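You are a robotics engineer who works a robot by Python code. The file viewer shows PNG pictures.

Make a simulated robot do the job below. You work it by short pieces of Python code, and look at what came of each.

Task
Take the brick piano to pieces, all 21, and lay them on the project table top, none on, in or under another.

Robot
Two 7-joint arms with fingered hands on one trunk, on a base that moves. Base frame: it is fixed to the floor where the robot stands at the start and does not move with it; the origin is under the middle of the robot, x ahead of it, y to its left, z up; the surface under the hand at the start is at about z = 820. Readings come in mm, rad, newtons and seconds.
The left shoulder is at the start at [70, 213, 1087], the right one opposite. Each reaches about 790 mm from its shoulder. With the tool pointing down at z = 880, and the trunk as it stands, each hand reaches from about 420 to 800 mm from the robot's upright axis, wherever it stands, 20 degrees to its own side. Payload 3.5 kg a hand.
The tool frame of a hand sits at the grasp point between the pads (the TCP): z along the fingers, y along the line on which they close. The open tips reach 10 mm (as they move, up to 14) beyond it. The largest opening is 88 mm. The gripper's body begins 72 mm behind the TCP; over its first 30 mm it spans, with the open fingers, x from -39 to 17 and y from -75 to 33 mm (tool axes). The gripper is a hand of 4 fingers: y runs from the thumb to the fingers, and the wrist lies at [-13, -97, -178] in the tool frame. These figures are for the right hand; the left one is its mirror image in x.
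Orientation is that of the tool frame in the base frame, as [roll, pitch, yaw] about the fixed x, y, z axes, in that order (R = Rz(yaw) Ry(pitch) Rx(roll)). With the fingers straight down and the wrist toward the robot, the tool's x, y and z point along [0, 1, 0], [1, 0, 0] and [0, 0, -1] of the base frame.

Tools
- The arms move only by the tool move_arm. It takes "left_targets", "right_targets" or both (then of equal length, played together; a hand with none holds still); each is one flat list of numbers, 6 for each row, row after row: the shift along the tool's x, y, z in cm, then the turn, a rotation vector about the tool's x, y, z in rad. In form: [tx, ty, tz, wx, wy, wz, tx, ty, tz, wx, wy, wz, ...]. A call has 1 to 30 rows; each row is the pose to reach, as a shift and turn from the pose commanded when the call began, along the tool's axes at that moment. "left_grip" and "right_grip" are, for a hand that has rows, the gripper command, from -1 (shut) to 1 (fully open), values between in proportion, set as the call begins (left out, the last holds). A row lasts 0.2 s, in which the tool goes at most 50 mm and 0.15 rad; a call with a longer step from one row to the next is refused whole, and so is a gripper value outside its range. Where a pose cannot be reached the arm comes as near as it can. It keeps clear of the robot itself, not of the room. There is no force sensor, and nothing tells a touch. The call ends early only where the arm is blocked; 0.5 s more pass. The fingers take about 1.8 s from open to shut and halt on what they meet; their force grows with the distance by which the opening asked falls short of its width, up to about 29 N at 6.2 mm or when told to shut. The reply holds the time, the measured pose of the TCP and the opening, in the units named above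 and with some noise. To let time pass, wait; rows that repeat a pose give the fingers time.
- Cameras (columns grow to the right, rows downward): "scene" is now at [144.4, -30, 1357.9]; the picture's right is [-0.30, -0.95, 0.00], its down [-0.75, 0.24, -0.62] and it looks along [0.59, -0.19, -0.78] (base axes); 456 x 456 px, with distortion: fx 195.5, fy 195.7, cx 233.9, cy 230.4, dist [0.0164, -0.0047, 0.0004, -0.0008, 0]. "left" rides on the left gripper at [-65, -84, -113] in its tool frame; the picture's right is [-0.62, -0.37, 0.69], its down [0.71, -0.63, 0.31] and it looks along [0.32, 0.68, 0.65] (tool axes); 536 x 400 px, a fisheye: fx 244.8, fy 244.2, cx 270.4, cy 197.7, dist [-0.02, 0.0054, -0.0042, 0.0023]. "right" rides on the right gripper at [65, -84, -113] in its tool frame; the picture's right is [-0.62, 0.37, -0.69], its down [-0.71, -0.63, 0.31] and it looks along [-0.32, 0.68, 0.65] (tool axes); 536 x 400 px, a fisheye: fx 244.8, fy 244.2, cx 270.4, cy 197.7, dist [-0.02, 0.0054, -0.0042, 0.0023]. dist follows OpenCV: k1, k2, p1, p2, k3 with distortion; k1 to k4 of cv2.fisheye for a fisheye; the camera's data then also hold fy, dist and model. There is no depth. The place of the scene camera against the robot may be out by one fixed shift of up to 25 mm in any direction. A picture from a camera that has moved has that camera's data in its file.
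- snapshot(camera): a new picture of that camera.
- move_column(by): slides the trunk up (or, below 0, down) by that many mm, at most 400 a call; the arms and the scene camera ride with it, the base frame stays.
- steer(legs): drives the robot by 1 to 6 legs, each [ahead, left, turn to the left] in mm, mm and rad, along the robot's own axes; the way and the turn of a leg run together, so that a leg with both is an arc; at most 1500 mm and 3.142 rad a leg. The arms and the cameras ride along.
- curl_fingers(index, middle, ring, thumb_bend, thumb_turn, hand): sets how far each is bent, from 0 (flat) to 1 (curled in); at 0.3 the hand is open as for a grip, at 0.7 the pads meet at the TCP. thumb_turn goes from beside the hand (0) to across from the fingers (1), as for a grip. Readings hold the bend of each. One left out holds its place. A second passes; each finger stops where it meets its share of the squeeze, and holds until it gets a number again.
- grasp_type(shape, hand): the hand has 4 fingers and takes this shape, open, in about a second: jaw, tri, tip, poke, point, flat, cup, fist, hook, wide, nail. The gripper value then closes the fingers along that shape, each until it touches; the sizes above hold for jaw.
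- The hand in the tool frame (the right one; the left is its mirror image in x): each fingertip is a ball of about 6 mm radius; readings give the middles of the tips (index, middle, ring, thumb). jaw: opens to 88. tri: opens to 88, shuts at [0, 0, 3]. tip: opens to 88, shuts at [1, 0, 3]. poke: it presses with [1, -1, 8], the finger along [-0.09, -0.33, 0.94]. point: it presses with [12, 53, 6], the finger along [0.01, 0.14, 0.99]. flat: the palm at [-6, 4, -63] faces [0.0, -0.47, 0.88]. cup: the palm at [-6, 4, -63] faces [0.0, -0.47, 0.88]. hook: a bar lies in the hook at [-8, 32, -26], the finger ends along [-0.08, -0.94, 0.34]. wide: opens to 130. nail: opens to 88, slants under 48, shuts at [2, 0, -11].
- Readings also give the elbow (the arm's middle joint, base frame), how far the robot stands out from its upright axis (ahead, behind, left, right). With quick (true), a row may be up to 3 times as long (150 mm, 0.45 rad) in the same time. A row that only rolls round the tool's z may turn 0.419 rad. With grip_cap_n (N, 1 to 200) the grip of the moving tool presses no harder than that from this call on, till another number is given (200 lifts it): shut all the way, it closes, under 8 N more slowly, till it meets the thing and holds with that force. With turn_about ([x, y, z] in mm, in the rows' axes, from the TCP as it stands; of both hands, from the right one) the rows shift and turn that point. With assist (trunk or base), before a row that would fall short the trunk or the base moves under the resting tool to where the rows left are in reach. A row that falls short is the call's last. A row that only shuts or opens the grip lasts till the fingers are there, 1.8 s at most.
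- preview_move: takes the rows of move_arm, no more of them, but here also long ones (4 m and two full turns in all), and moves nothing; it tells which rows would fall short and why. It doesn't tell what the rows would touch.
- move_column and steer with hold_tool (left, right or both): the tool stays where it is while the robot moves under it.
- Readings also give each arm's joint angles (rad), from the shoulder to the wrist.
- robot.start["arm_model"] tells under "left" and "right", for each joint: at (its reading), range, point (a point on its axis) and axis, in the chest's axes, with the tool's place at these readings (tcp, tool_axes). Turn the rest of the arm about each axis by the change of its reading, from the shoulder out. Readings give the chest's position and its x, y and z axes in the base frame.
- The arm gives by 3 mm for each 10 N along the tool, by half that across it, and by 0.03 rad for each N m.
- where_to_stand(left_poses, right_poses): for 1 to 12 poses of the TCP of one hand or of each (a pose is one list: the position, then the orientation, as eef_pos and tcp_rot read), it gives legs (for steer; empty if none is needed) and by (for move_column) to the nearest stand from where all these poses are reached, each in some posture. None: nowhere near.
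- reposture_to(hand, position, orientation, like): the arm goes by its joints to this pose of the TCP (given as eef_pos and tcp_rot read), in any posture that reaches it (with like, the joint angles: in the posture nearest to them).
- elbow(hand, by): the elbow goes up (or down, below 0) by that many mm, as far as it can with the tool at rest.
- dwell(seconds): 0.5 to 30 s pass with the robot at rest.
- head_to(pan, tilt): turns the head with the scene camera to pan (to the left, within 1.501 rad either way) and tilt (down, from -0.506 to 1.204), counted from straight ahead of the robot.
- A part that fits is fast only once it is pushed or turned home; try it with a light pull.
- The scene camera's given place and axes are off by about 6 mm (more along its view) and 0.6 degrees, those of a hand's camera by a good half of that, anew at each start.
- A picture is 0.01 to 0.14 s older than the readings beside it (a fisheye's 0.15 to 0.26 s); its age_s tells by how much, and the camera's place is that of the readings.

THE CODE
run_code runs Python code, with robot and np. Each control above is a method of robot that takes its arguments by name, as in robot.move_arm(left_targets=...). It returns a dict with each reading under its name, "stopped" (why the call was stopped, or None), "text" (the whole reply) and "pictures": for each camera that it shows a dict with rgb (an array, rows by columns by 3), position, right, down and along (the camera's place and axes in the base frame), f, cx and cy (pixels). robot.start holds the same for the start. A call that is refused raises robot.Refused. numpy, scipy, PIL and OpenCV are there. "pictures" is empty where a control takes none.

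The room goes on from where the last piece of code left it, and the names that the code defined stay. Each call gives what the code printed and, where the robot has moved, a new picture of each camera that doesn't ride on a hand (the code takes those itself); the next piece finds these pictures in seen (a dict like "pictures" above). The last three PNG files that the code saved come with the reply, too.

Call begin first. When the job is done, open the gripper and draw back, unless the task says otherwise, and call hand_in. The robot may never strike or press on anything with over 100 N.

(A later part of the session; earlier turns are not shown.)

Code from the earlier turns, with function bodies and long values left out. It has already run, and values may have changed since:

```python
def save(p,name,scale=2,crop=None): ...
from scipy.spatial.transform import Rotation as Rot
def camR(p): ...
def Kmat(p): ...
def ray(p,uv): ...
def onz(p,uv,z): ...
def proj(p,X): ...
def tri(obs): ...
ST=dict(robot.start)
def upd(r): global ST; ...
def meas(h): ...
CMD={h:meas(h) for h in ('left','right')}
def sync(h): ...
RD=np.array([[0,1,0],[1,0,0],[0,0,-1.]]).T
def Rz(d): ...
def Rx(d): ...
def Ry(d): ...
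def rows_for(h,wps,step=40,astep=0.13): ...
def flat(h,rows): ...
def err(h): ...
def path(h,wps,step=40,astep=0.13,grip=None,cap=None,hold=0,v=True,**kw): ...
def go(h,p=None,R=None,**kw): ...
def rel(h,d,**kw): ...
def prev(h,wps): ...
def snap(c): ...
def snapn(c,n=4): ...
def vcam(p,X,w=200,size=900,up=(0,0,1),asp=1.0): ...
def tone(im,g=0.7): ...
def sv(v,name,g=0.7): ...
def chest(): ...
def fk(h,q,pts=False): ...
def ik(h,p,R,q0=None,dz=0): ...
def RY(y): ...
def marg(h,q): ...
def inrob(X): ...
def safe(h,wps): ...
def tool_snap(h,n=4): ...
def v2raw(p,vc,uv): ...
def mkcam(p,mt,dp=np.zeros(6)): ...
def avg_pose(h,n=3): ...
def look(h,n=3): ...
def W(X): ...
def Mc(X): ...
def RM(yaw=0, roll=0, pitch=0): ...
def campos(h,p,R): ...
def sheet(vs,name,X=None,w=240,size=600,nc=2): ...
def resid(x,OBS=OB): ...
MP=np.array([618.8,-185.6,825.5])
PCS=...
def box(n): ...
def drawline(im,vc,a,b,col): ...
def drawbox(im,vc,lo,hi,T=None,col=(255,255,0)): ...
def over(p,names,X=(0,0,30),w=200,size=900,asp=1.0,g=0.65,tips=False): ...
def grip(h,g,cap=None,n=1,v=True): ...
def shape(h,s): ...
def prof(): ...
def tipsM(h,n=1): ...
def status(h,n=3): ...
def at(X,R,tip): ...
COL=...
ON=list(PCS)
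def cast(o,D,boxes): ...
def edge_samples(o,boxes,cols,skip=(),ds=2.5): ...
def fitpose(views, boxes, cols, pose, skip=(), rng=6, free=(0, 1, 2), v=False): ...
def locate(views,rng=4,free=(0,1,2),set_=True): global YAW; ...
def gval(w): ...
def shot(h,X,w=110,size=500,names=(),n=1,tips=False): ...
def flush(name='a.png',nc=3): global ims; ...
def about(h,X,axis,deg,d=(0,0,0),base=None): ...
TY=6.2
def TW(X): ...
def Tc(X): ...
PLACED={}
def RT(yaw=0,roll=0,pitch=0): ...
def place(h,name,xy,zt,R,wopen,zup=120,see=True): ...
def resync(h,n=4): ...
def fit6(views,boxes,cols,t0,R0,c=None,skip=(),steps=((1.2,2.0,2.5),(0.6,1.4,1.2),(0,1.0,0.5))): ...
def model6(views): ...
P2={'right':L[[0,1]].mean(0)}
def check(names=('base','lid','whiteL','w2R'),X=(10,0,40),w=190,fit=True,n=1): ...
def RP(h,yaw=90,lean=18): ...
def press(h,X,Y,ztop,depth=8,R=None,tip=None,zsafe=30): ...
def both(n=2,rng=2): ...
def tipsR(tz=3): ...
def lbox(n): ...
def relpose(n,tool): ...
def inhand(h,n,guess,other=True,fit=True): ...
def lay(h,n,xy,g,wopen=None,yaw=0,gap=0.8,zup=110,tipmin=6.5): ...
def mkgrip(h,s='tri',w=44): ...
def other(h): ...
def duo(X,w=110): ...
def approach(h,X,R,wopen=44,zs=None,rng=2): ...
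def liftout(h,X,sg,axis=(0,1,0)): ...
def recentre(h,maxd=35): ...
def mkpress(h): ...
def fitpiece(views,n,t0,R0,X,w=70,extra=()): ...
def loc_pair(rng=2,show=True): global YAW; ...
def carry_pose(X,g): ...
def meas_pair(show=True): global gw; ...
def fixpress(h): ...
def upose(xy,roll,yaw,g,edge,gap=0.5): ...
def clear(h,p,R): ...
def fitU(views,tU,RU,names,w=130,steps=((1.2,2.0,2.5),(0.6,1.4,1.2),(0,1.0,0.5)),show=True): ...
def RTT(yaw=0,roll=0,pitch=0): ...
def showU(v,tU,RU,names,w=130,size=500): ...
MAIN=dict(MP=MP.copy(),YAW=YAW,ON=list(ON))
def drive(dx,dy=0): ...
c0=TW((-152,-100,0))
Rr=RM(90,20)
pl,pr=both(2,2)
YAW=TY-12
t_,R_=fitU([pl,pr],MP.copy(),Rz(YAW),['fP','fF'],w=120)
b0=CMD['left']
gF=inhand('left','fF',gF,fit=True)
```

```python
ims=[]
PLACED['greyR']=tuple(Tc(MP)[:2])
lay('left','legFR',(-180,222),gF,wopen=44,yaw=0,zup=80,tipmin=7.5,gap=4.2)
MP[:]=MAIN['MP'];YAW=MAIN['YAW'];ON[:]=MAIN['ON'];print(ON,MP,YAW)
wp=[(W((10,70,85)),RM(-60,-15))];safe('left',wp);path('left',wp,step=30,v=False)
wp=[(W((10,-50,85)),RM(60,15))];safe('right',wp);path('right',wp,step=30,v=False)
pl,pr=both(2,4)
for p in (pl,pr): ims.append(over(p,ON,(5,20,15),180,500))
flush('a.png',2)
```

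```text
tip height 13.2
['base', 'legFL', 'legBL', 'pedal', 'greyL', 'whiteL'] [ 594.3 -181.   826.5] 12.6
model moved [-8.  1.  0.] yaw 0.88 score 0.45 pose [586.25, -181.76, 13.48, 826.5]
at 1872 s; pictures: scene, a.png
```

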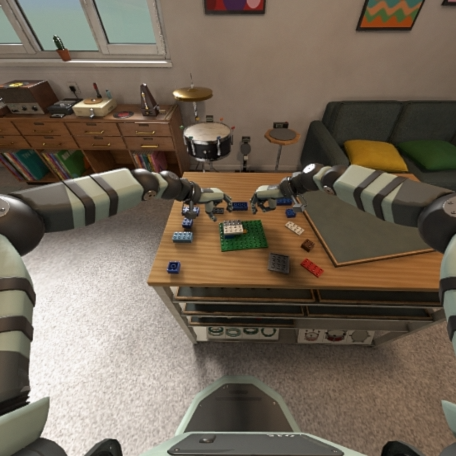

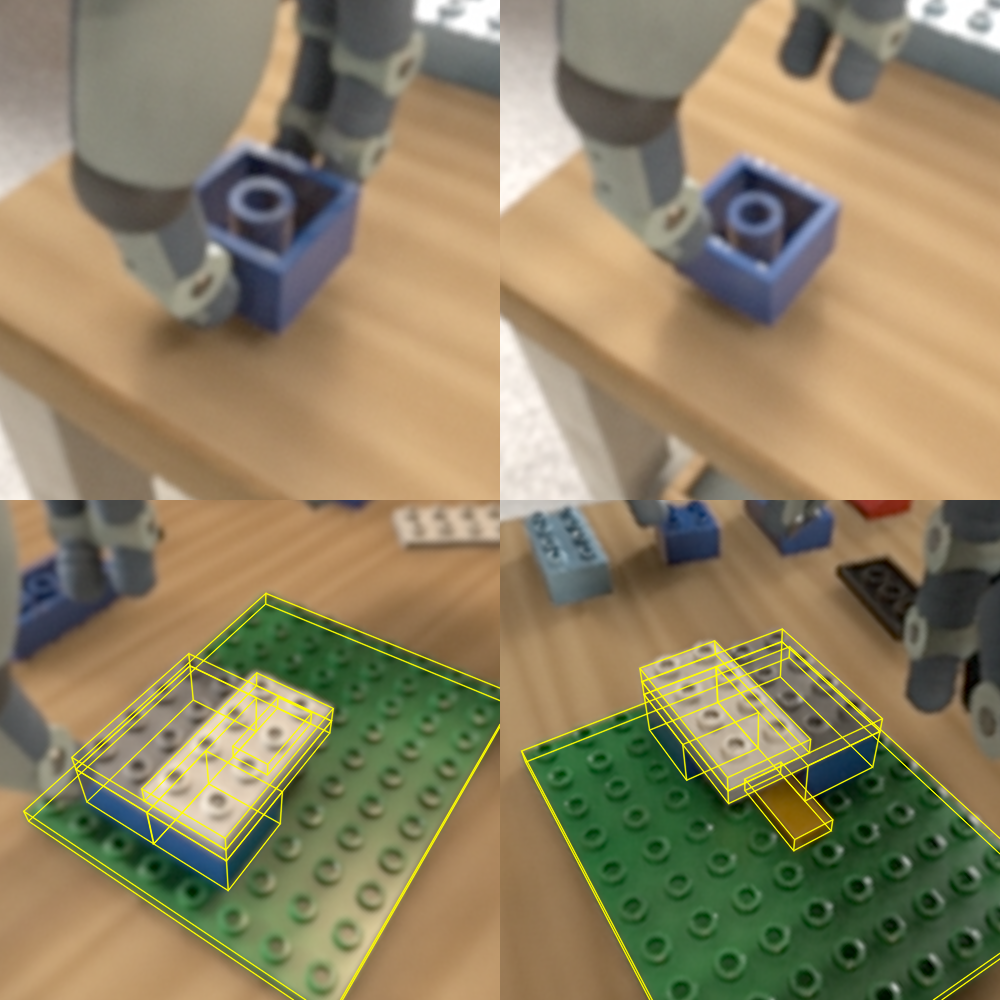

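```python
ims=[]
grip('left',gval(76),cap=200,n=3,v=False)
P2['right']=fixpress('right')
Rk=RM(0,-3,7.5);Xk=np.array([15.9,47.5,26.2])
Rr=RM(90,23)
wp=[(at((33.5,14.7,48),Rr,P2['right']),Rr)];safe('right',wp);path('right',wp,step=20,v=False);resync('right',3)
wp=[(at(Xk+[0,5,50],Rk,(0,0,3)),Rk),(at(Xk+[0,0,24],Rk,(0,0,3)),Rk)];safe('left',wp+[(at(Xk,Rk,(0,0,3)),Rk)]);path('left',wp,step=15,v=False);resync('left',3)
pl,pr=both(2,1.5)
go('left',at(Xk,Rk,(0,0,3)),Rk,step=5,v=False)
grip('left',gval(66),n=2,v=False)
status('left',3)
for p in (pl,pr): ims.append(over(p,ON,(10,30,25),120,500))
duo((5,35,28),100)
flush('a.png',2)
```

```text
right hand would fall short: row 1 (row 1: the arm is stretched; short by 15.0 mm and 0.122 rad; no clear posture reaches the last pose from here; it does with the base 100.0 mm ahead and 0.0 to the left; it does with the tool turned by [0.122, -0.471, -0.209] rad about the base axes; with assist the robot looks for a place from which the rows are in reach)
right fingertips at the last pose, as now bent (base frame): [[609.0, -161.0, 874.0], [622.0, -158.0, 875.0], [642.0, -186.0, 915.0], [615.0, -185.0, 905.0]]
Traceback (most recent call last):
  File "code165", line 6, in <module>
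    wp=[(at((33.5,14.7,48),Rr,P2['right']),Rr)];safe('right',wp);path('right',wp,step=20,v=False);resync('right',3)
                                                ~~~~^^^^^^^^^^^^
  File "code10", line 6, in safe
    print(t); raise RuntimeError('reach')
              ^^^^^^^^^^^^^^^^^^^^^^^^^^^
RuntimeError: reach
at 1877 s; pictures: scene
```

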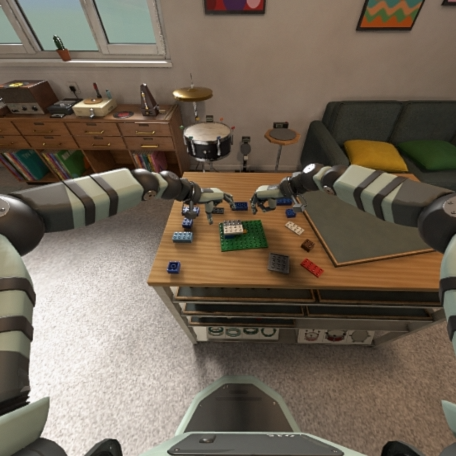

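```python
ims=[]
drive(80,20)
wp=[(at((33.5,5,70),Rr,P2['right']),Rr),(at((33.5,14.7,48),Rr,P2['right']),Rr)];safe('right',wp);path('right',wp,step=20,v=False);resync('right',3)
wp=[(at(Xk+[0,15,55],Rk,(0,0,3)),Rk),(at(Xk+[0,0,24],Rk,(0,0,3)),Rk)];safe('left',wp+[(at(Xk,Rk,(0,0,3)),Rk)]);path('left',wp,step=15,v=False);resync('left',3)
pl,pr=both(2,2)
for p in (pl,pr): ims.append(over(p,ON,(10,30,25),120,600))
flush('a.png',2)
```

```text
None [61.9, -217.3, 1095.3]
model moved [ 1.2 -1.   0. ] yaw 0.21 score 0.43 pose [587.65, -182.4, 13.69, 826.5]
at 1893 s; pictures: scene, a.png
```

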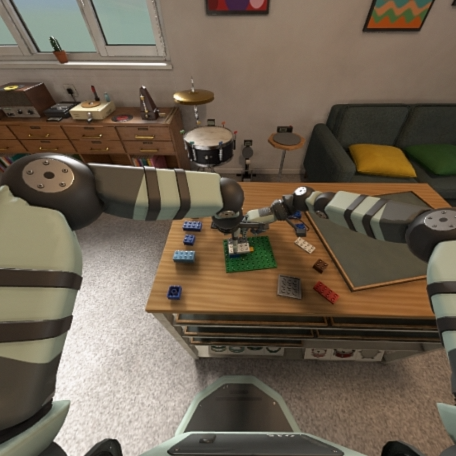

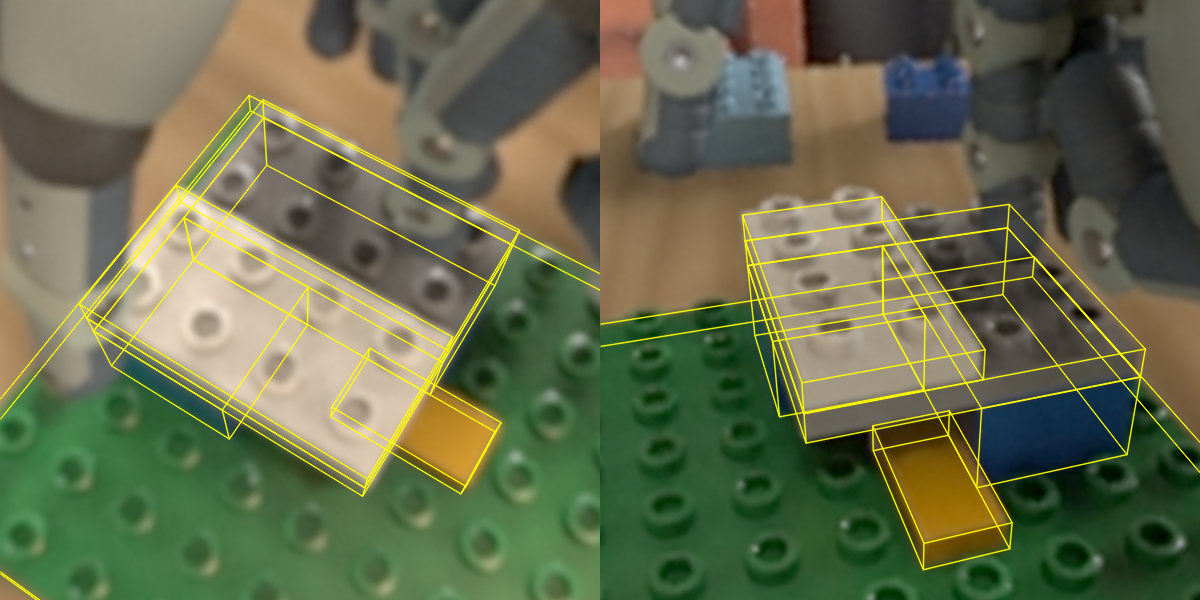

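```python
ims=[]
go('left',at(Xk,Rk,(0,0,3)),Rk,step=5,v=False)
grip('left',gval(66),n=2,v=False)
E,T,L=status('left',3)
duo((-8,42,29),70)
flush('a.png',2)
```

```text
left cmd [16.3 47.7 29.2] err [ 0.   0.9 -0.5] ang [-0.2  0.1  0.2] open 68.1 | idx [54.9 41.6 20.8] mid [54.5 56.5 19.8] th [-23.7  48.6  31.3] | loc [-6.5 39.3  3.1] [ -0.2 -40.    2.7]
at 1898 s; pictures: scene, a.png
```

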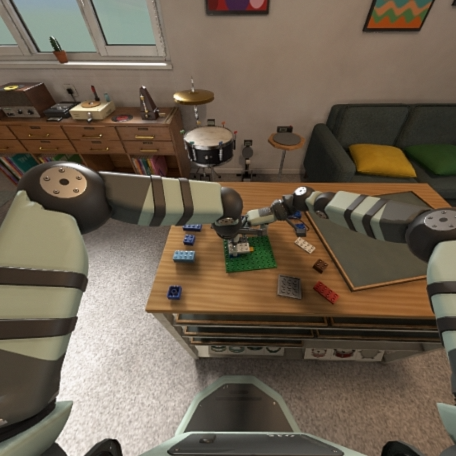

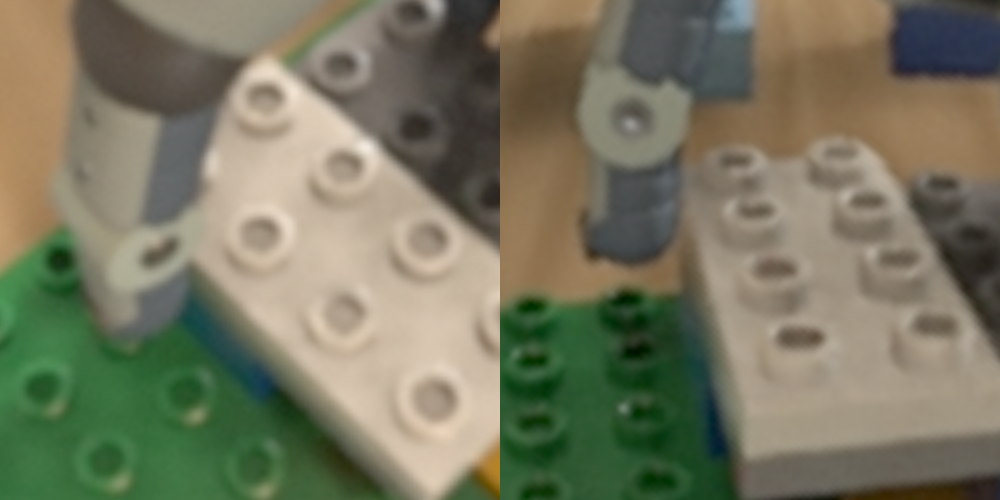

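```python
ims=[]
rel('left',(0,0,-1.8),step=2,v=False)
go('right',at((33.5,14.7,39),Rr,P2['right']),Rr,step=5,v=False)
grip('left',gval(50),cap=200,n=4,v=False);E,T,L=status('left',1)
go('right',at((33.5,14.7,32-6.5),Rr,P2['right']),Rr,step=5,v=False)
b0=CMD['left']
path('left',[about('left',(47.7,47,20),(0,1,0),a,(0,0,0),base=b0) for a in (2.5,5,7)],step=10,astep=0.1,v=False)
status('left',1);status('right',1)
duo((0,35,29),90)
flush('a.png',2)
```

```text
left cmd [16.3 47.7 27.4] err [-0.6  0.9  0.2] ang [ 0.4 -0.2 -0.1] open 54.8 | idx [49.  40.9 20.5] mid [49.3 55.4 20.2] th [-20.2  48.8  28.7] | loc [-7.1 34.   3.2] [  0.  -35.8   3.4]
left cmd [17.4 47.7 31.1] err [0.2 1.1 3.5] ang [ 0.1 -0.2  0.1] open 49.3 | idx [46.9 41.5 24.7] mid [46.7 56.  23. ] th [-12.9  48.9  39.7] | loc [-6.8 30.9  2.7] [  0.  -30.8   2.6]
right cmd [31.4  6.2 25.4] err [0.1 3.1 6.9] ang [ 0.8 -0.2  0.3] open 22.4 | idx [27.  15.9 30.9] mid [40.8 14.7 33.2] th [26.8 -5.8 62.8] | loc [4.5 5.5 3.9] [  4.7  -1.5 -34. ]
at 1906 s; pictures: scene, a.png
```

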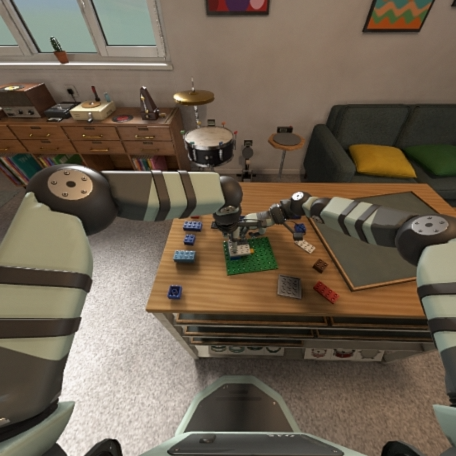

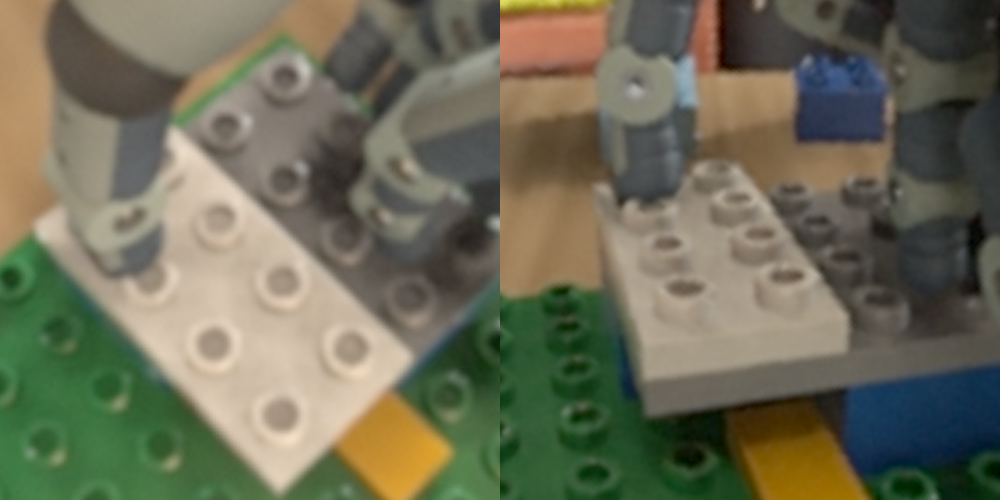

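```python
ims=[]
rel('right',(0,0,14),step=4,v=False)
grip('left',gval(76),n=3,v=False)
rel('left',(0,0,45),step=12,v=False)
go('right',at((20,-10,75),Rr,P2['right']),Rr,step=15,v=False)
pl,pr=both(2,3)
Rb=RTT(0,0,0)
wp=[(TW((-55,215,90)),Rb),(TW((-55,215,50)),Rb)];safe('left',wp);path('left',wp,step=25,v=False,grip=gval(46));resync('left',3)
pl=look('left',3);pr=look('right',2)
def fitT(views,n,xy,yaw=0,z=0,w=110,rng=4):
    c=TW((*xy,z))
    ps,sc=fitpose(views,[lbox(n)],[COL[n]],[c[0],c[1],TY+yaw,c[2]],rng=rng,free=(0,1,2))
    t=np.array([ps[0],ps[1],ps[3]]);R=Rz(ps[2]);print(n,Tc(t),'yaw %.1f score %.2f'%(ps[2]-TY,sc))
    for v in views:
        vc=vcam(v,t+[0,0,8],w,500);im=np.ascontiguousarray(tone(vc['rgb'],0.6));drawbox(im,vc,*lbox(n),T=lambda X:X@R.T+t);ims.append(im)
    return t,R
tb,Rb_=fitT([pl],'w1M',(-55,215));flush('a.png',1)
```

```text
model moved [2.8 3.  0. ] yaw 4.17 score 0.22 pose [589.67, -178.83, 17.86, 826.5]
w1M [-55.8 218.5   0. ] yaw -0.6 score 0.37
at 1920 s; pictures: scene, a.png
```

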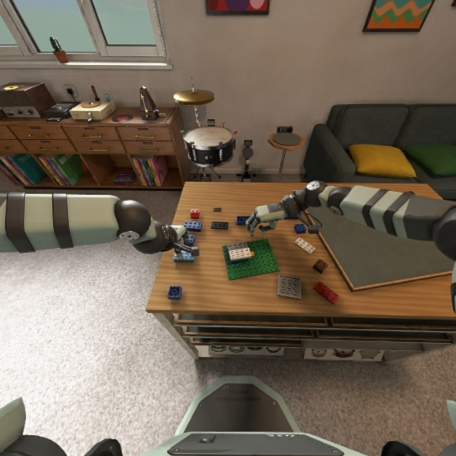

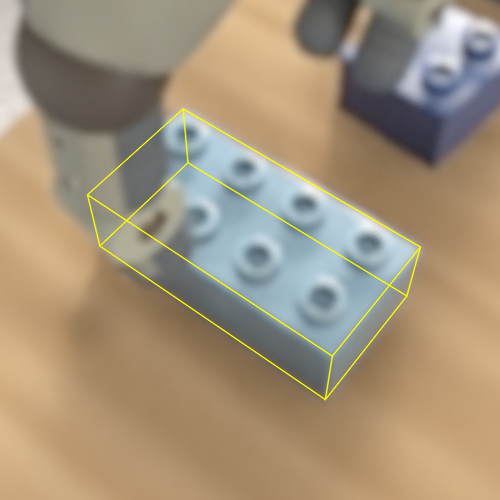

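```python
ims=[]
Rp=Rb_@RD;pp=tb+Rb_@[0,2,10.5]-Rp@[0,0,3]
go('left',pp,Rp,step=8,v=False);status('left',1)
grip('left',gval(22),cap=14,n=6)
tl_=avg_pose('left',2);gM=(tl_[1].T@(tb-tl_[0]),tl_[1].T@Rb_)
rel('left',(0,0,70),step=15,v=False)
go('right',at((70,-25,55),RM(90,20),P2['right']),RM(90,20),step=15,v=False)
def hpose(X,g,R=None):
    R=(Rz(YAW) if R is None else R)@g[1].T;return W(X)-R@g[0],R
go('left',*hpose((0,55,70),gM),step=20,v=False);resync('left',3)
pl=look('left',3);pr=look('right',3)
locate([pl,pr],8);locate([pl,pr],1.5)
for p in (pl,pr): ims.append(over(p,ON,(5,20,25),170,500))
gM=inhand('left','w1M',gM,fit=True)
flush('a.png',2)
```

```text
left cmd [ 17.4 206.6   7.1] err [-0.1  0.2 -1.5] ang [ 0.2  0.2 -0. ] open 46.2 | idx [ 44.6 193.8   2.3] mid [ 47.4 207.7   1.5] th [-12.3 213.6   3. ] | loc [-6.9 29.5  3.1] [  0.4 -30.3   2.7]
left grip -0.5 open 26.8 tips [[-7.9, 20.1, 3.9], [6.9, 20.0, 3.2], [20.9, -6.0, -52.1], [0.0, -18.9, 2.1]] bend [0.57, 0.58, 0.99, 0.57, 1.0] None
model moved [-12.5   0.3   0. ] yaw 1.39 score 0.25 pose [577.71, -182.36, 19.25, 826.5]
model moved [-8.6  0.1  0. ] yaw -0.71 score 0.47 pose [569.57, -185.08, 18.54, 826.5]
in hand: shift [-0.8 -0.  -0.1] rot [-0.8 -1.7  2.4] score 0.29
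at 1936 s; pictures: scene, a.png
```

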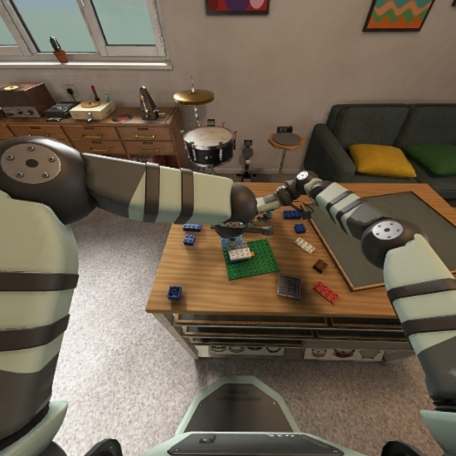

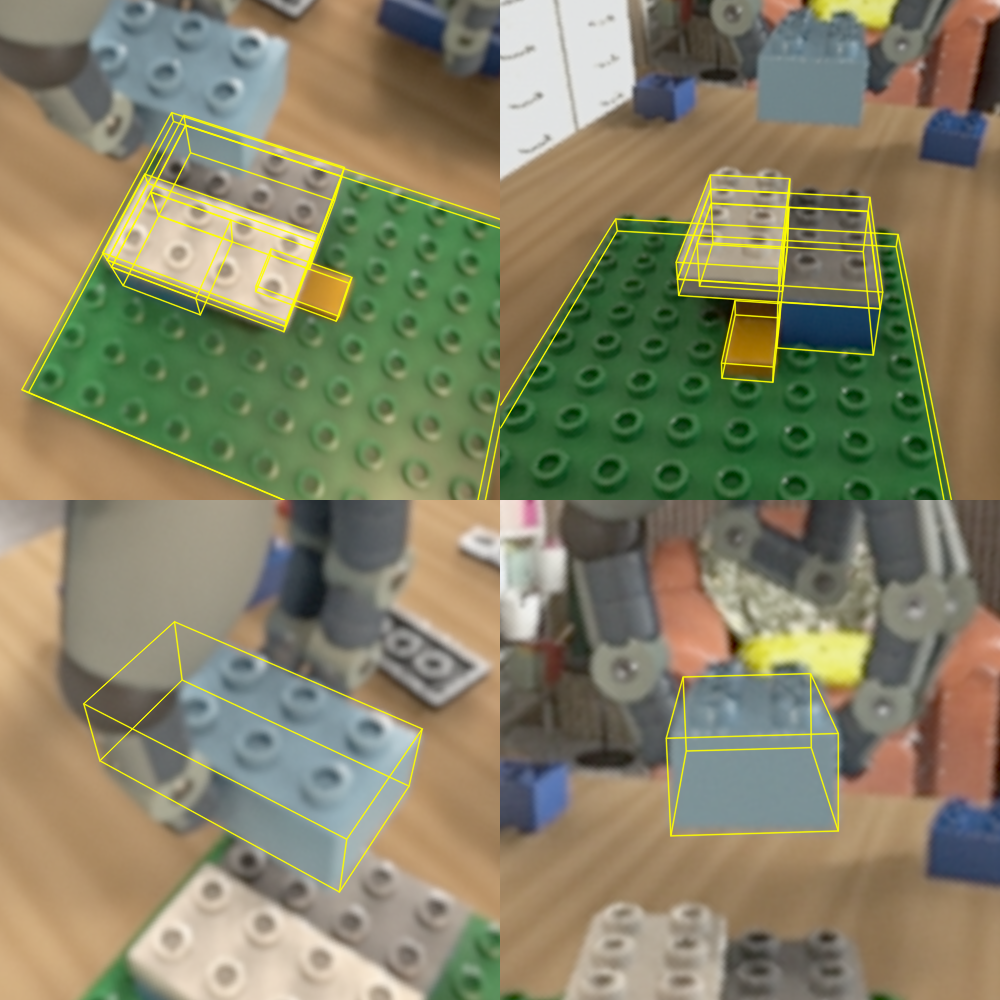

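```python
ims=[]
go('right',at((62,-22,52),RM(90,20),P2['right']),RM(90,20),step=15,v=False)
TG=np.array([0,47.7,39.0])
go('left',*hpose(TG+[0,0,8],gM),step=10,v=False);resync('left',3)
go('left',*hpose(TG,gM),step=4,v=False)
def align(h,n,g,TG,show=True,excl=()):
    pl=look('left',3);pr=look('right',3);v=pl if h=='left' else pr
    keep=list(ON);ON[:]=[k for k in ON if k not in excl];locate([pl,pr],1.0);ON[:]=keep
    t,R,sc=fit6([pl,pr],[lbox(n)],['x'],v['tcp']+v['R']@g[0],v['R']@g[1],steps=((0.6,1.4,1.0),(0,1.0,0.5)))
    print('brick',Mc(t),'rot',np.round(Rot.from_matrix(Rz(YAW).T@R).as_euler('xyz',degrees=True),1),'score %.2f'%sc)
    if show:
        for p in (pl,pr):
            vc=vcam(p,W(TG+[0,-10,-3]),90,700);im=np.ascontiguousarray(tone(vc['rgb'],0.7));drawbox(im,vc,*lbox(n),T=lambda X:X@R.T+t);drawbox(im,vc,*box('whiteL'),col=(0,255,255));ims.append(im)
    return t,R,(v['R'].T@(t-v['tcp']),v['R'].T@R)
t,R,g2=align('left','w1M',gM,TG);flush('a.png',2)
```

```text
model moved [-0.8 -0.7  0. ] yaw 0.50 score 0.39 pose [569.07, -186.01, 19.04, 826.5]
brick [ 2.  48.2 36. ] rot [ 0.7  2.1 -1.9] score 0.35
at 1944 s; pictures: scene, a.png
```

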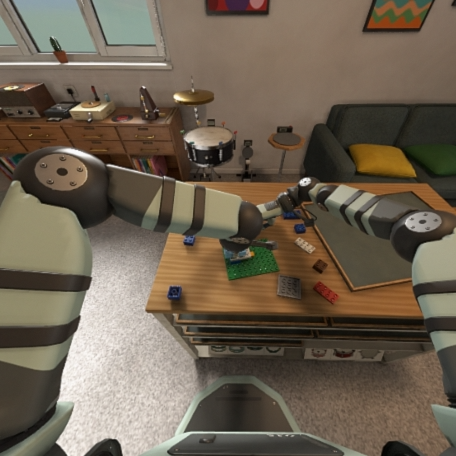

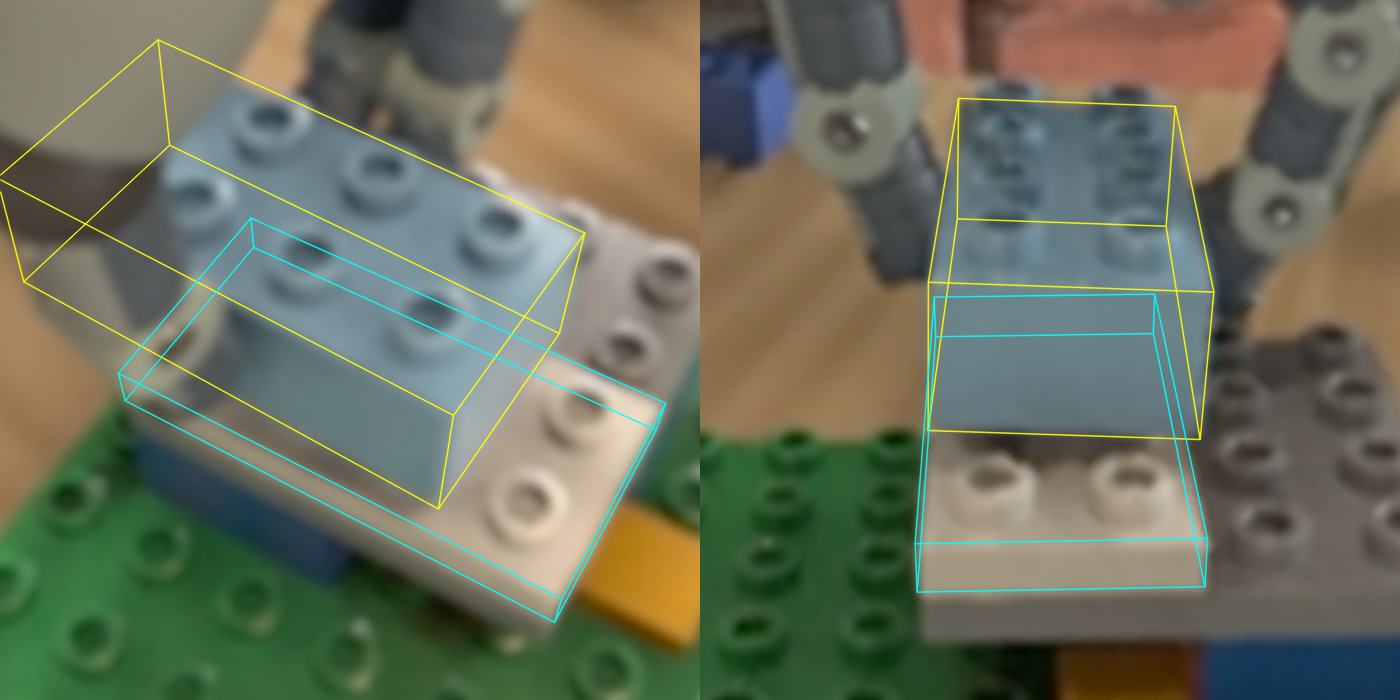

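```python
ims=[]
def correct(h,t,R,TG,k=1.0):
    Q=Rot.from_rotvec(k*Rot.from_matrix(Rz(YAW)@R.T).as_rotvec()).as_matrix();p,Rc=CMD[h]
    go(h,t+k*(W(TG)-t)+Q@(p-t),Q@Rc,step=2,astep=0.03,v=False)
TG=np.array([0,47.7,36.0])
correct('left',t,R,TG,0.9)
t,R,g2=align('left','w1M',g2,TG);flush('a.png',2)
```

```text
model moved [0.1 0.1 0. ] yaw 0.07 score 0.38 pose [569.07, -185.86, 19.12, 826.5]
brick [ 0.2 49.  35.8] rot [ 0.  -1.3 -1.2] score 0.36
at 1948 s; pictures: scene, a.png
```

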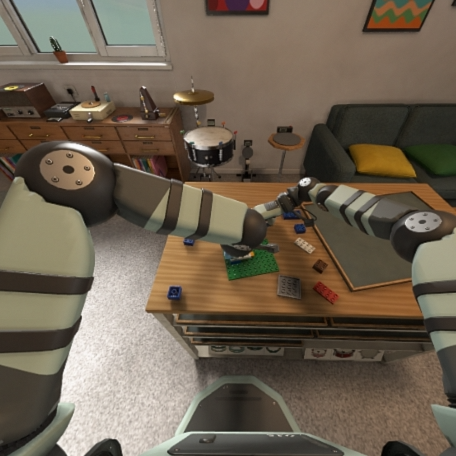

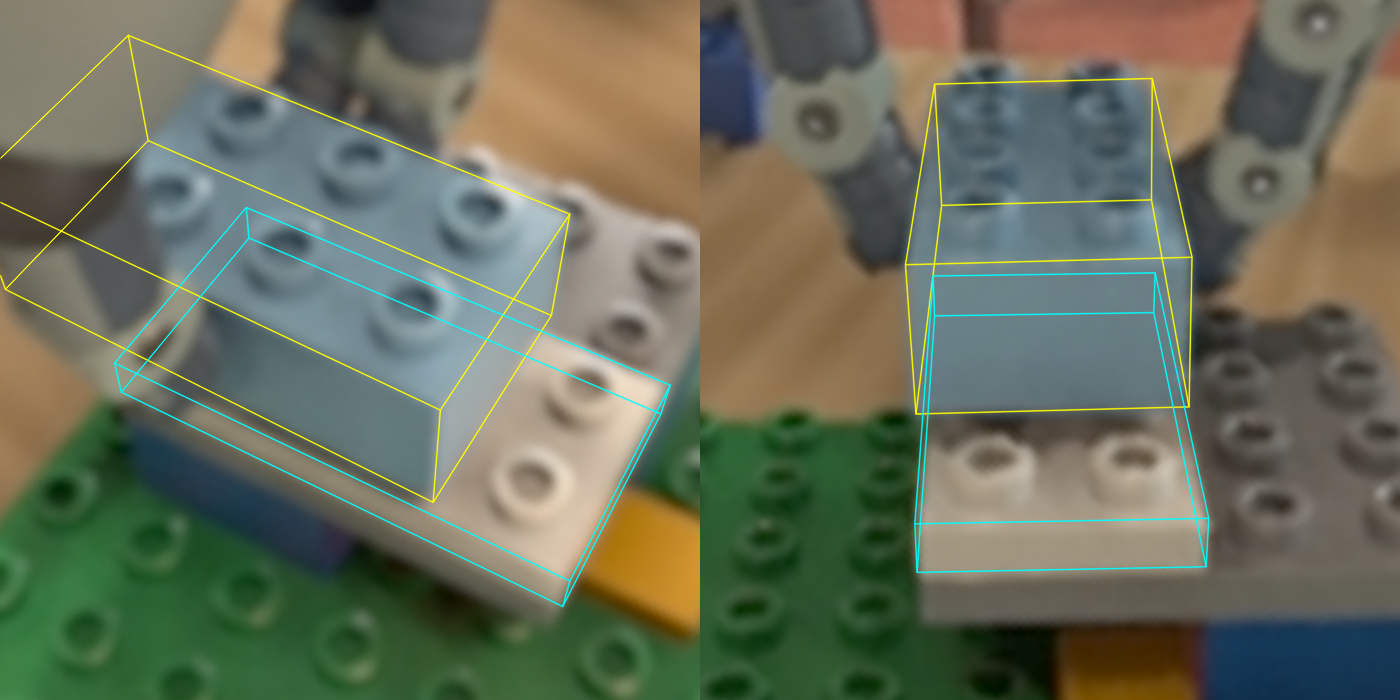

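```python
ims=[]
correct('left',t,R,np.array([0,47.7,35.8]),0.8)
rel('left',(0,0,-2.5),step=1.2,v=False);status('left',1)
rel('left',(0,0,-3),step=1.2,v=False);status('left',1)
t,R,g3=align('left','w1M',g2,np.array([0,47.7,33]));flush('a.png',2)
```

```text
left cmd [-0.7 49.7 48.5] err [ 0.2 -1.2 -0.1] ang [-0.1 -0.1  0.3] open 26.0 | idx [19.8 41.6 44.7] mid [19.6 55.7 45.4] th [-19.6  48.3  47. ] | loc [-6.9 20.3  3.3] [ -0.2 -19.1   1.7]
left cmd [-0.7 49.7 45.5] err [ 1.2 -1.4  2.2] ang [-0.1 -0.3  0.3] open 26.5 | idx [19.9 41.2 43.9] mid [19.7 54.9 44.4] th [-19.6  48.7  46.5] | loc [-7.  19.4  3.5] [  0.4 -20.1   1.5]
model moved [1.  0.1 0. ] yaw -0.13 score 0.39 pose [569.98, -185.49, 18.99, 826.5]
brick [-1.1 46.1 36.1] rot [ 0.6  1.  -0.2] score 0.36
at 1954 s; pictures: scene, a.png
```

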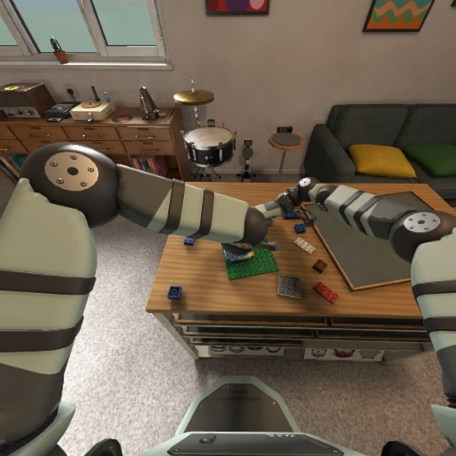

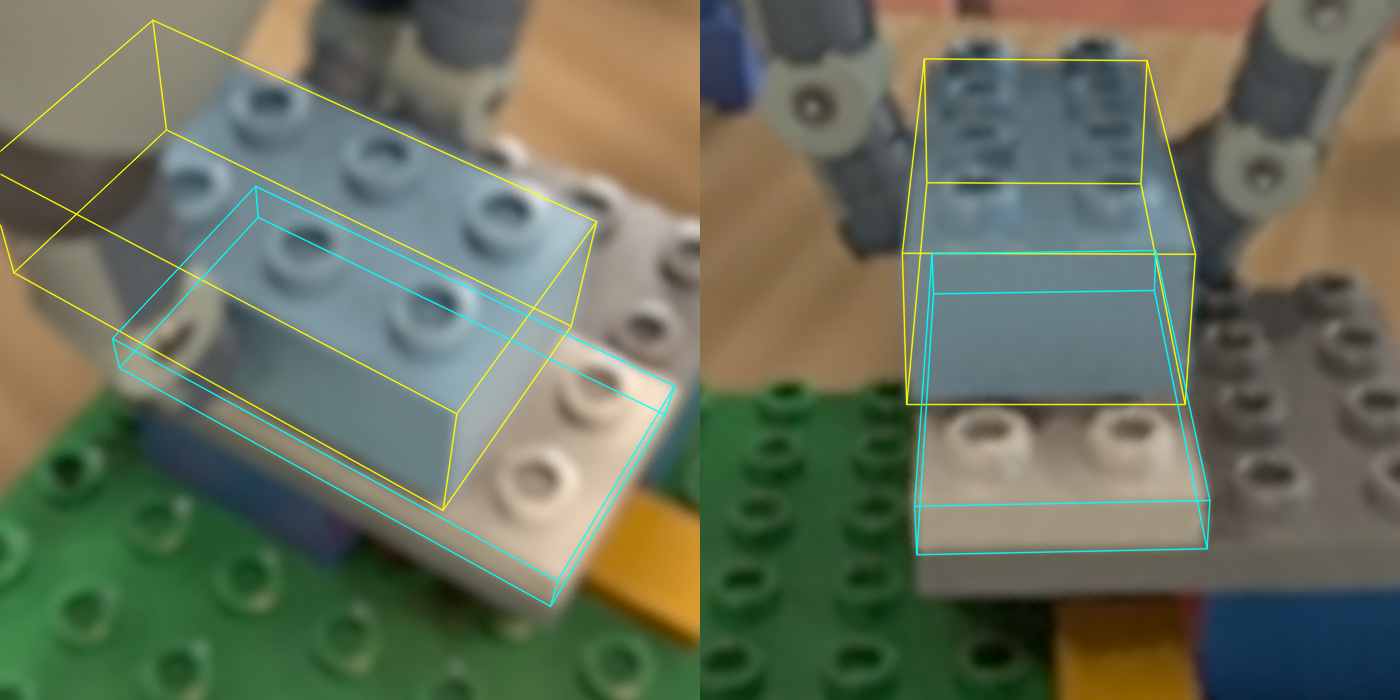

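```python
ims=[]
rel('left',(0,0,3),step=1.5,v=False)
rel('left',Rz(YAW)@np.array([1.2,1.3,0]),step=1.5,v=False)
rel('left',(0,0,-3.5),step=1.2,v=False);status('left',1)
t,R,g3=align('left','w1M',g3,np.array([0,47.7,33]));flush('a.png',2)
```

```text
left cmd [-0.5 50.9 45. ] err [ 0.3 -0.8  2.1] ang [-0.1 -0.1  0.3] open 27.0 | idx [18.6 42.  43.4] mid [19.4 58.  44.2] th [-20.8  50.6  46. ] | loc [-8.2 18.9  3.3] [  0.5 -20.5   1.5]
model moved [-0.2 -0.4  0. ] yaw 0.06 score 0.41 pose [569.91, -185.91, 19.05, 826.5]
brick [ 0.2 48.1 34.5] rot [ 0.2  1.8 -0.1] score 0.35
at 1960 s; pictures: scene, a.png
```

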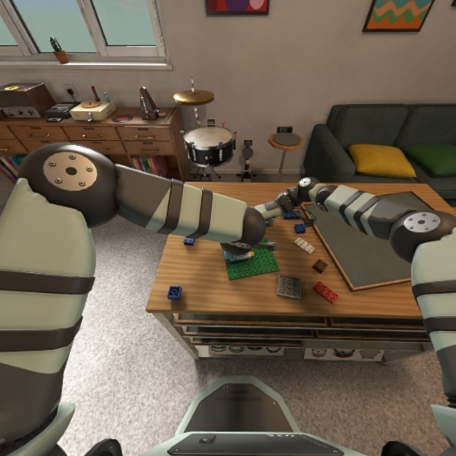

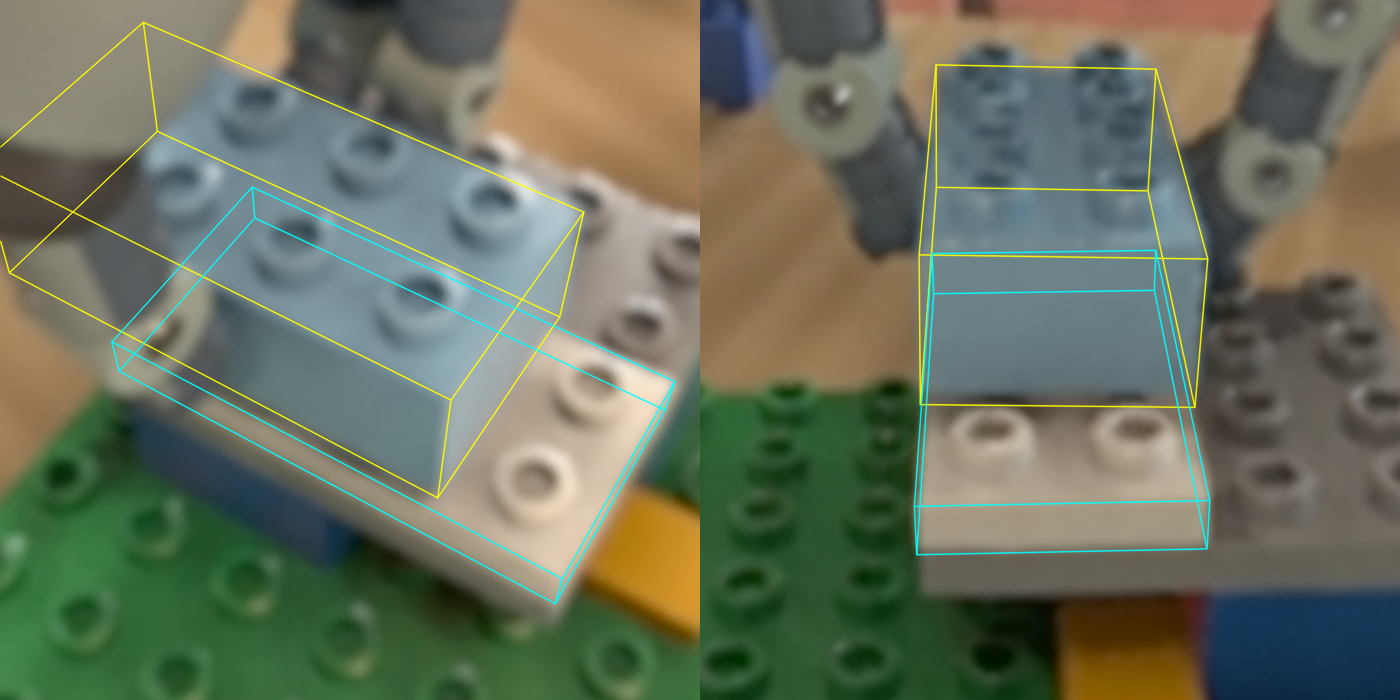

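```python
ims=[]
grip('left',gval(19),cap=200,n=3)
rel('left',(0,0,-4.5),step=2.3,v=False);status('left',1)
t,R,g3=align('left','w1M',g3,np.array([0,47.7,33]));status('left',1);flush('a.png',2)
```

```text
left grip -0.5681818181818181 open 23.9 tips [[-5.7, 19.4, 3.1], [7.8, 19.8, 2.6], [20.5, -3.7, -54.9], [-0.4, -18.7, 2.1]] bend [0.59, 0.59, 1.0, 0.59, 1.0] None
left cmd [-0.3 51.3 40.5] err [-0.7  0.2  4.8] ang [-0.1 -0.3  0.4] open 23.4 | idx [17.6 45.2 42.5] mid [17.9 57.4 42.2] th [-19.7  51.   43.5] | loc [-6.3 18.6  2.5] [ -0.4 -18.7   2.1]
model moved [-0.3  0.3  0. ] yaw -0.12 score 0.39 pose [569.58, -185.76, 18.92, 826.5]
brick [ 1.  48.9 31.5] rot [-3.3  0.1 -0.3] score 0.33
left cmd [-0.1 51.  40.5] err [-0.6  0.1  4.7] ang [-0.1 -0.3  0.3] open 23.7 | idx [17.9 44.9 42.4] mid [18.  58.7 41.8] th [-20.4  51.1  43.7] | loc [-6.3 18.6  2.5] [  0.  -19.7   1.8]
at 1966 s; pictures: scene, a.png
```

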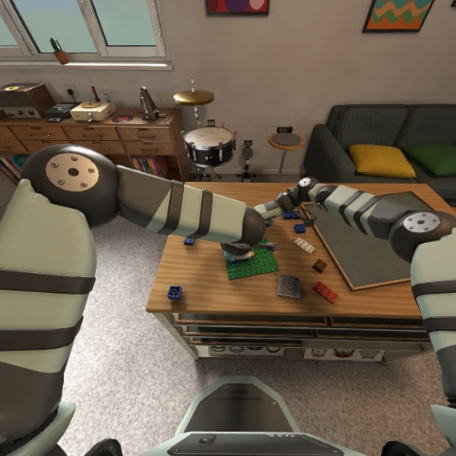

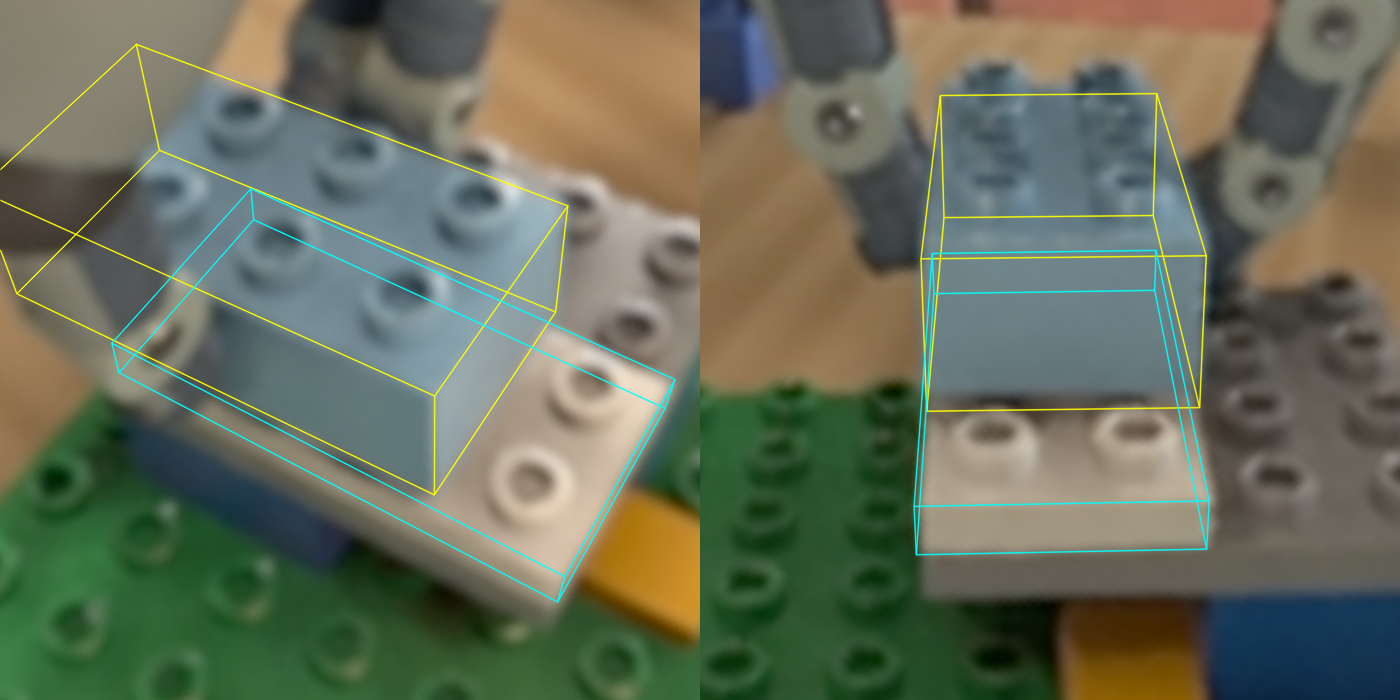

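```python
ims=[]
rel('left',(0,0,4),step=2,v=False)
grip('left',gval(48),n=3,v=False)
rel('left',Rz(YAW)@np.array([0,8,30]),step=10,v=False)
go('left',at((30,95,70),RM(-45,-20),(0,0,3)),RM(-45,-20),step=15,v=False)
PCS['tool']=(3,2,0,4,5,3,1);COL['tool']=COL['w1M']
pl=look('left',2);pr=look('right',2)
t,R,sc=fit6([pl,pr],[lbox('w1M')],['x'],W((0,47.7,33)),Rz(YAW),steps=((0.6,1.4,1.0),(0,1.0,0.5)))
print('brick',Mc(t),'rot',np.round(Rot.from_matrix(Rz(YAW).T@R).as_euler('xyz',degrees=True),1),'score %.2f'%sc)
for p in (pl,pr): ims.append(over(p,['whiteL','tool'],(0,40,38),100,600))
flush('a.png',2)
```

```text
brick [-0.7 46.1 32.8] rot [-4.   1.1  0.3] score 0.42
at 1973 s; pictures: scene, a.png
```

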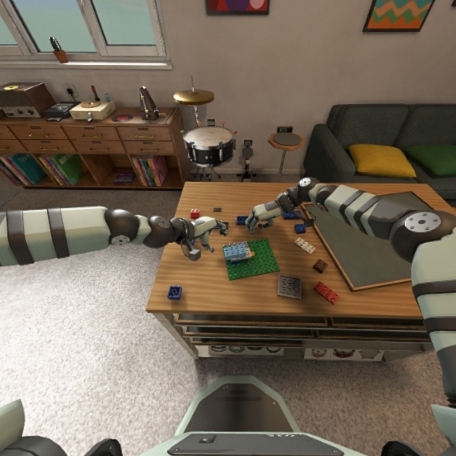

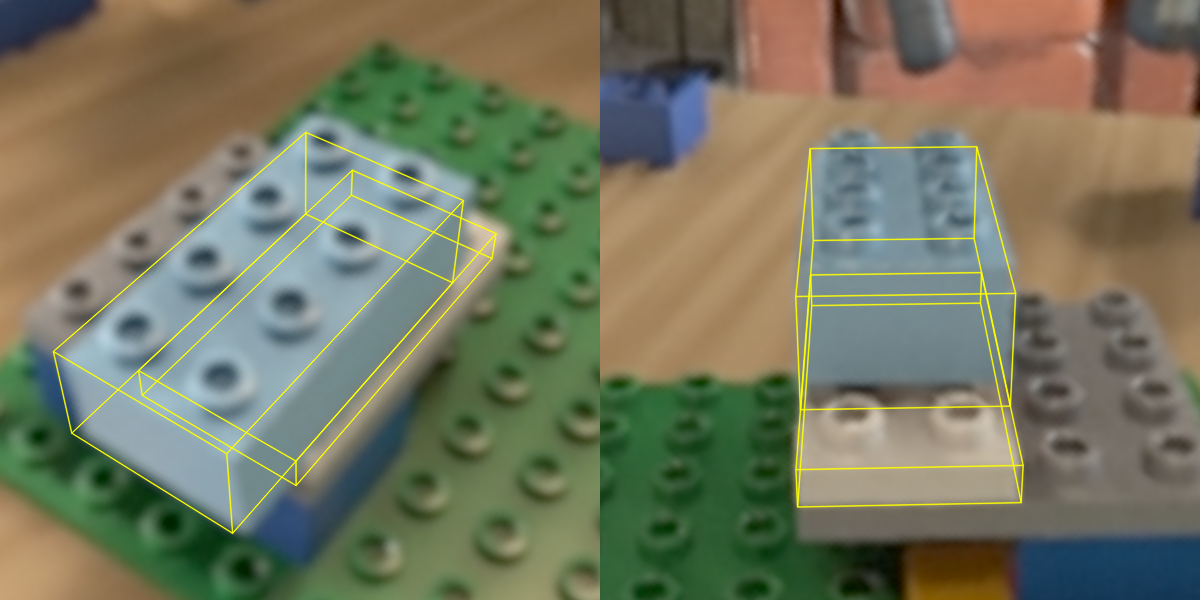

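```python
ims=[]
P2['right']=fixpress('right');Rr=RM(90,15)
wp=[(at((50,-15,85),Rr,P2['right']),Rr),(at((0,30,80),Rr,P2['right']),Rr),(at((0,30,69),Rr,P2['right']),Rr)];safe('right',wp);path('right',wp,step=15,v=False);resync('right',3)
go('right',at((0,30.3,48.5),Rr,P2['right']),Rr,step=4,v=False);status('right',1)
shot('left',(0,40,38),100,500)
rel('right',(0,0,4),step=2,v=False)
rel('right',(28,0,0),step=7,v=False);MP[0]+=26
rel('right',(0,0,12),step=4,v=False)
go('right',at((45,-15,75),RM(90,20),P2['right']),RM(90,20),step=15,v=False)
ON.append('tool')
pl,pr=both(2,6);locate([pl,pr],1.5)
for p in (pl,pr): ims.append(over(p,['whiteL','tool','greyL'],(0,40,38),100,500))
flush('a.png',3)
```

```text
right cmd [-2.3 21.5 48.9] err [ 1.6 -1.3 10.4] ang [ 0.6 -1.   0.1] open 24.0 | idx [-6.9 28.9 57.6] mid [ 6.8 29.3 59.4] th [-5.5  9.7 90.8] | loc [6.1 8.  3.9] [  4.2  -1.6 -33.2]
model moved [-0.9  6.4  0. ] yaw 2.18 score 0.39 pose [592.67, -179.95, 21.1, 826.5]
model moved [ 0. -0.  0.] yaw -0.02 score 0.39 pose [592.69, -179.96, 21.08, 826.5]
at 1991 s; pictures: scene, a.png
```

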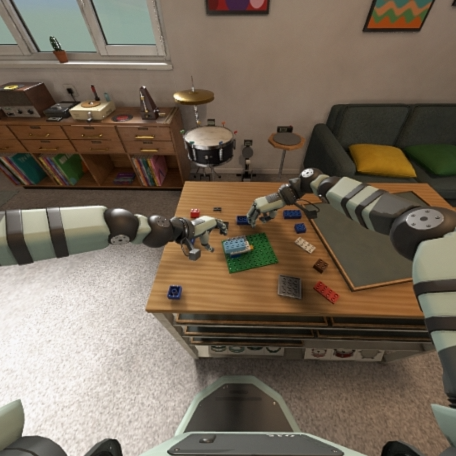

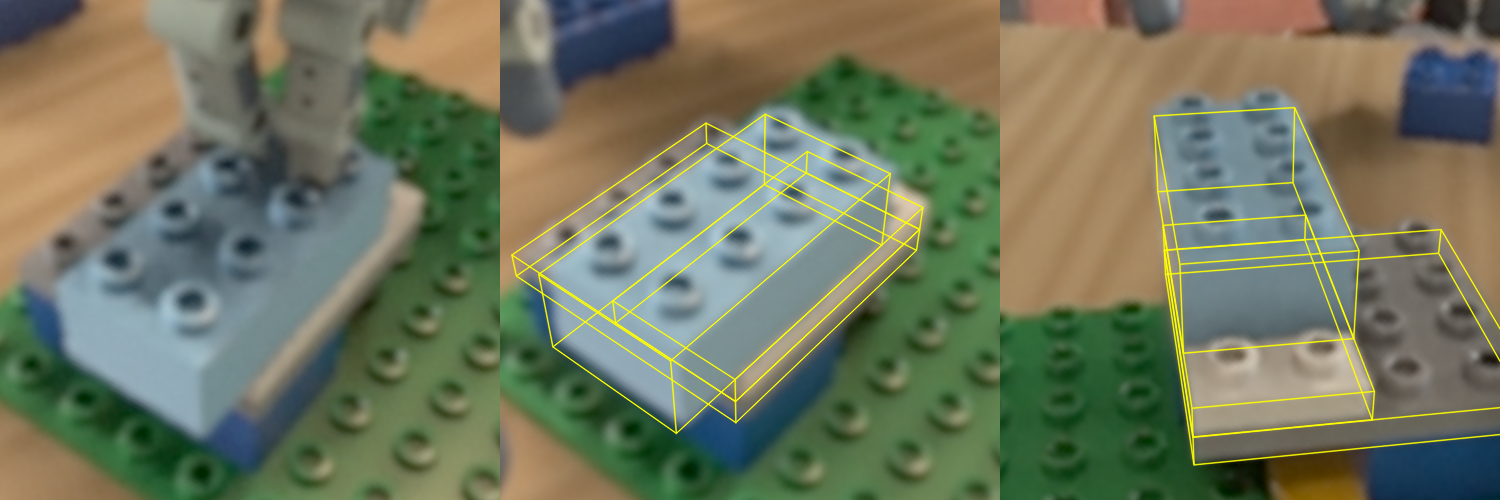

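```python
ims=[]
ON.remove('tool')
go('right',at((48,-18,47),RM(90,25),P2['right']),RM(90,25),step=15,v=False)
go('left',at((45,40,62),RM(-30,-30,-15),(0,0,3)),RM(-30,-30,-15),step=15,v=False)
pl=look('left',3);pr=look('right',3);locate([pl,pr],1)
t,R,sc=fit6([pl,pr],[lbox('w1M')],['x'],W((0,47.7,32.5)),Rz(YAW)@Rx(-2),steps=((0.6,1.4,1.0),(0,1.0,0.5)))
print('brick',Mc(t),'rot',np.round(Rot.from_matrix(Rz(YAW).T@R).as_euler('xyz',degrees=True),1),'score %.2f'%sc)
for p in (pl,pr): ims.append(over(p,[],(-5,35,36),80,600))
for p in (pl,pr): ims.append(over(p,['whiteL','tool'],(-5,35,36),80,600))
flush('a.png',2)
```

```text
model moved [2.8 4.  0. ] yaw 2.88 score 0.14 pose [593.83, -175.23, 23.96, 826.5]
brick [ 0.  48.4 32.8] rot [-2.8 -0.5  0. ] score 0.14
at 1996 s; pictures: scene, a.png
```

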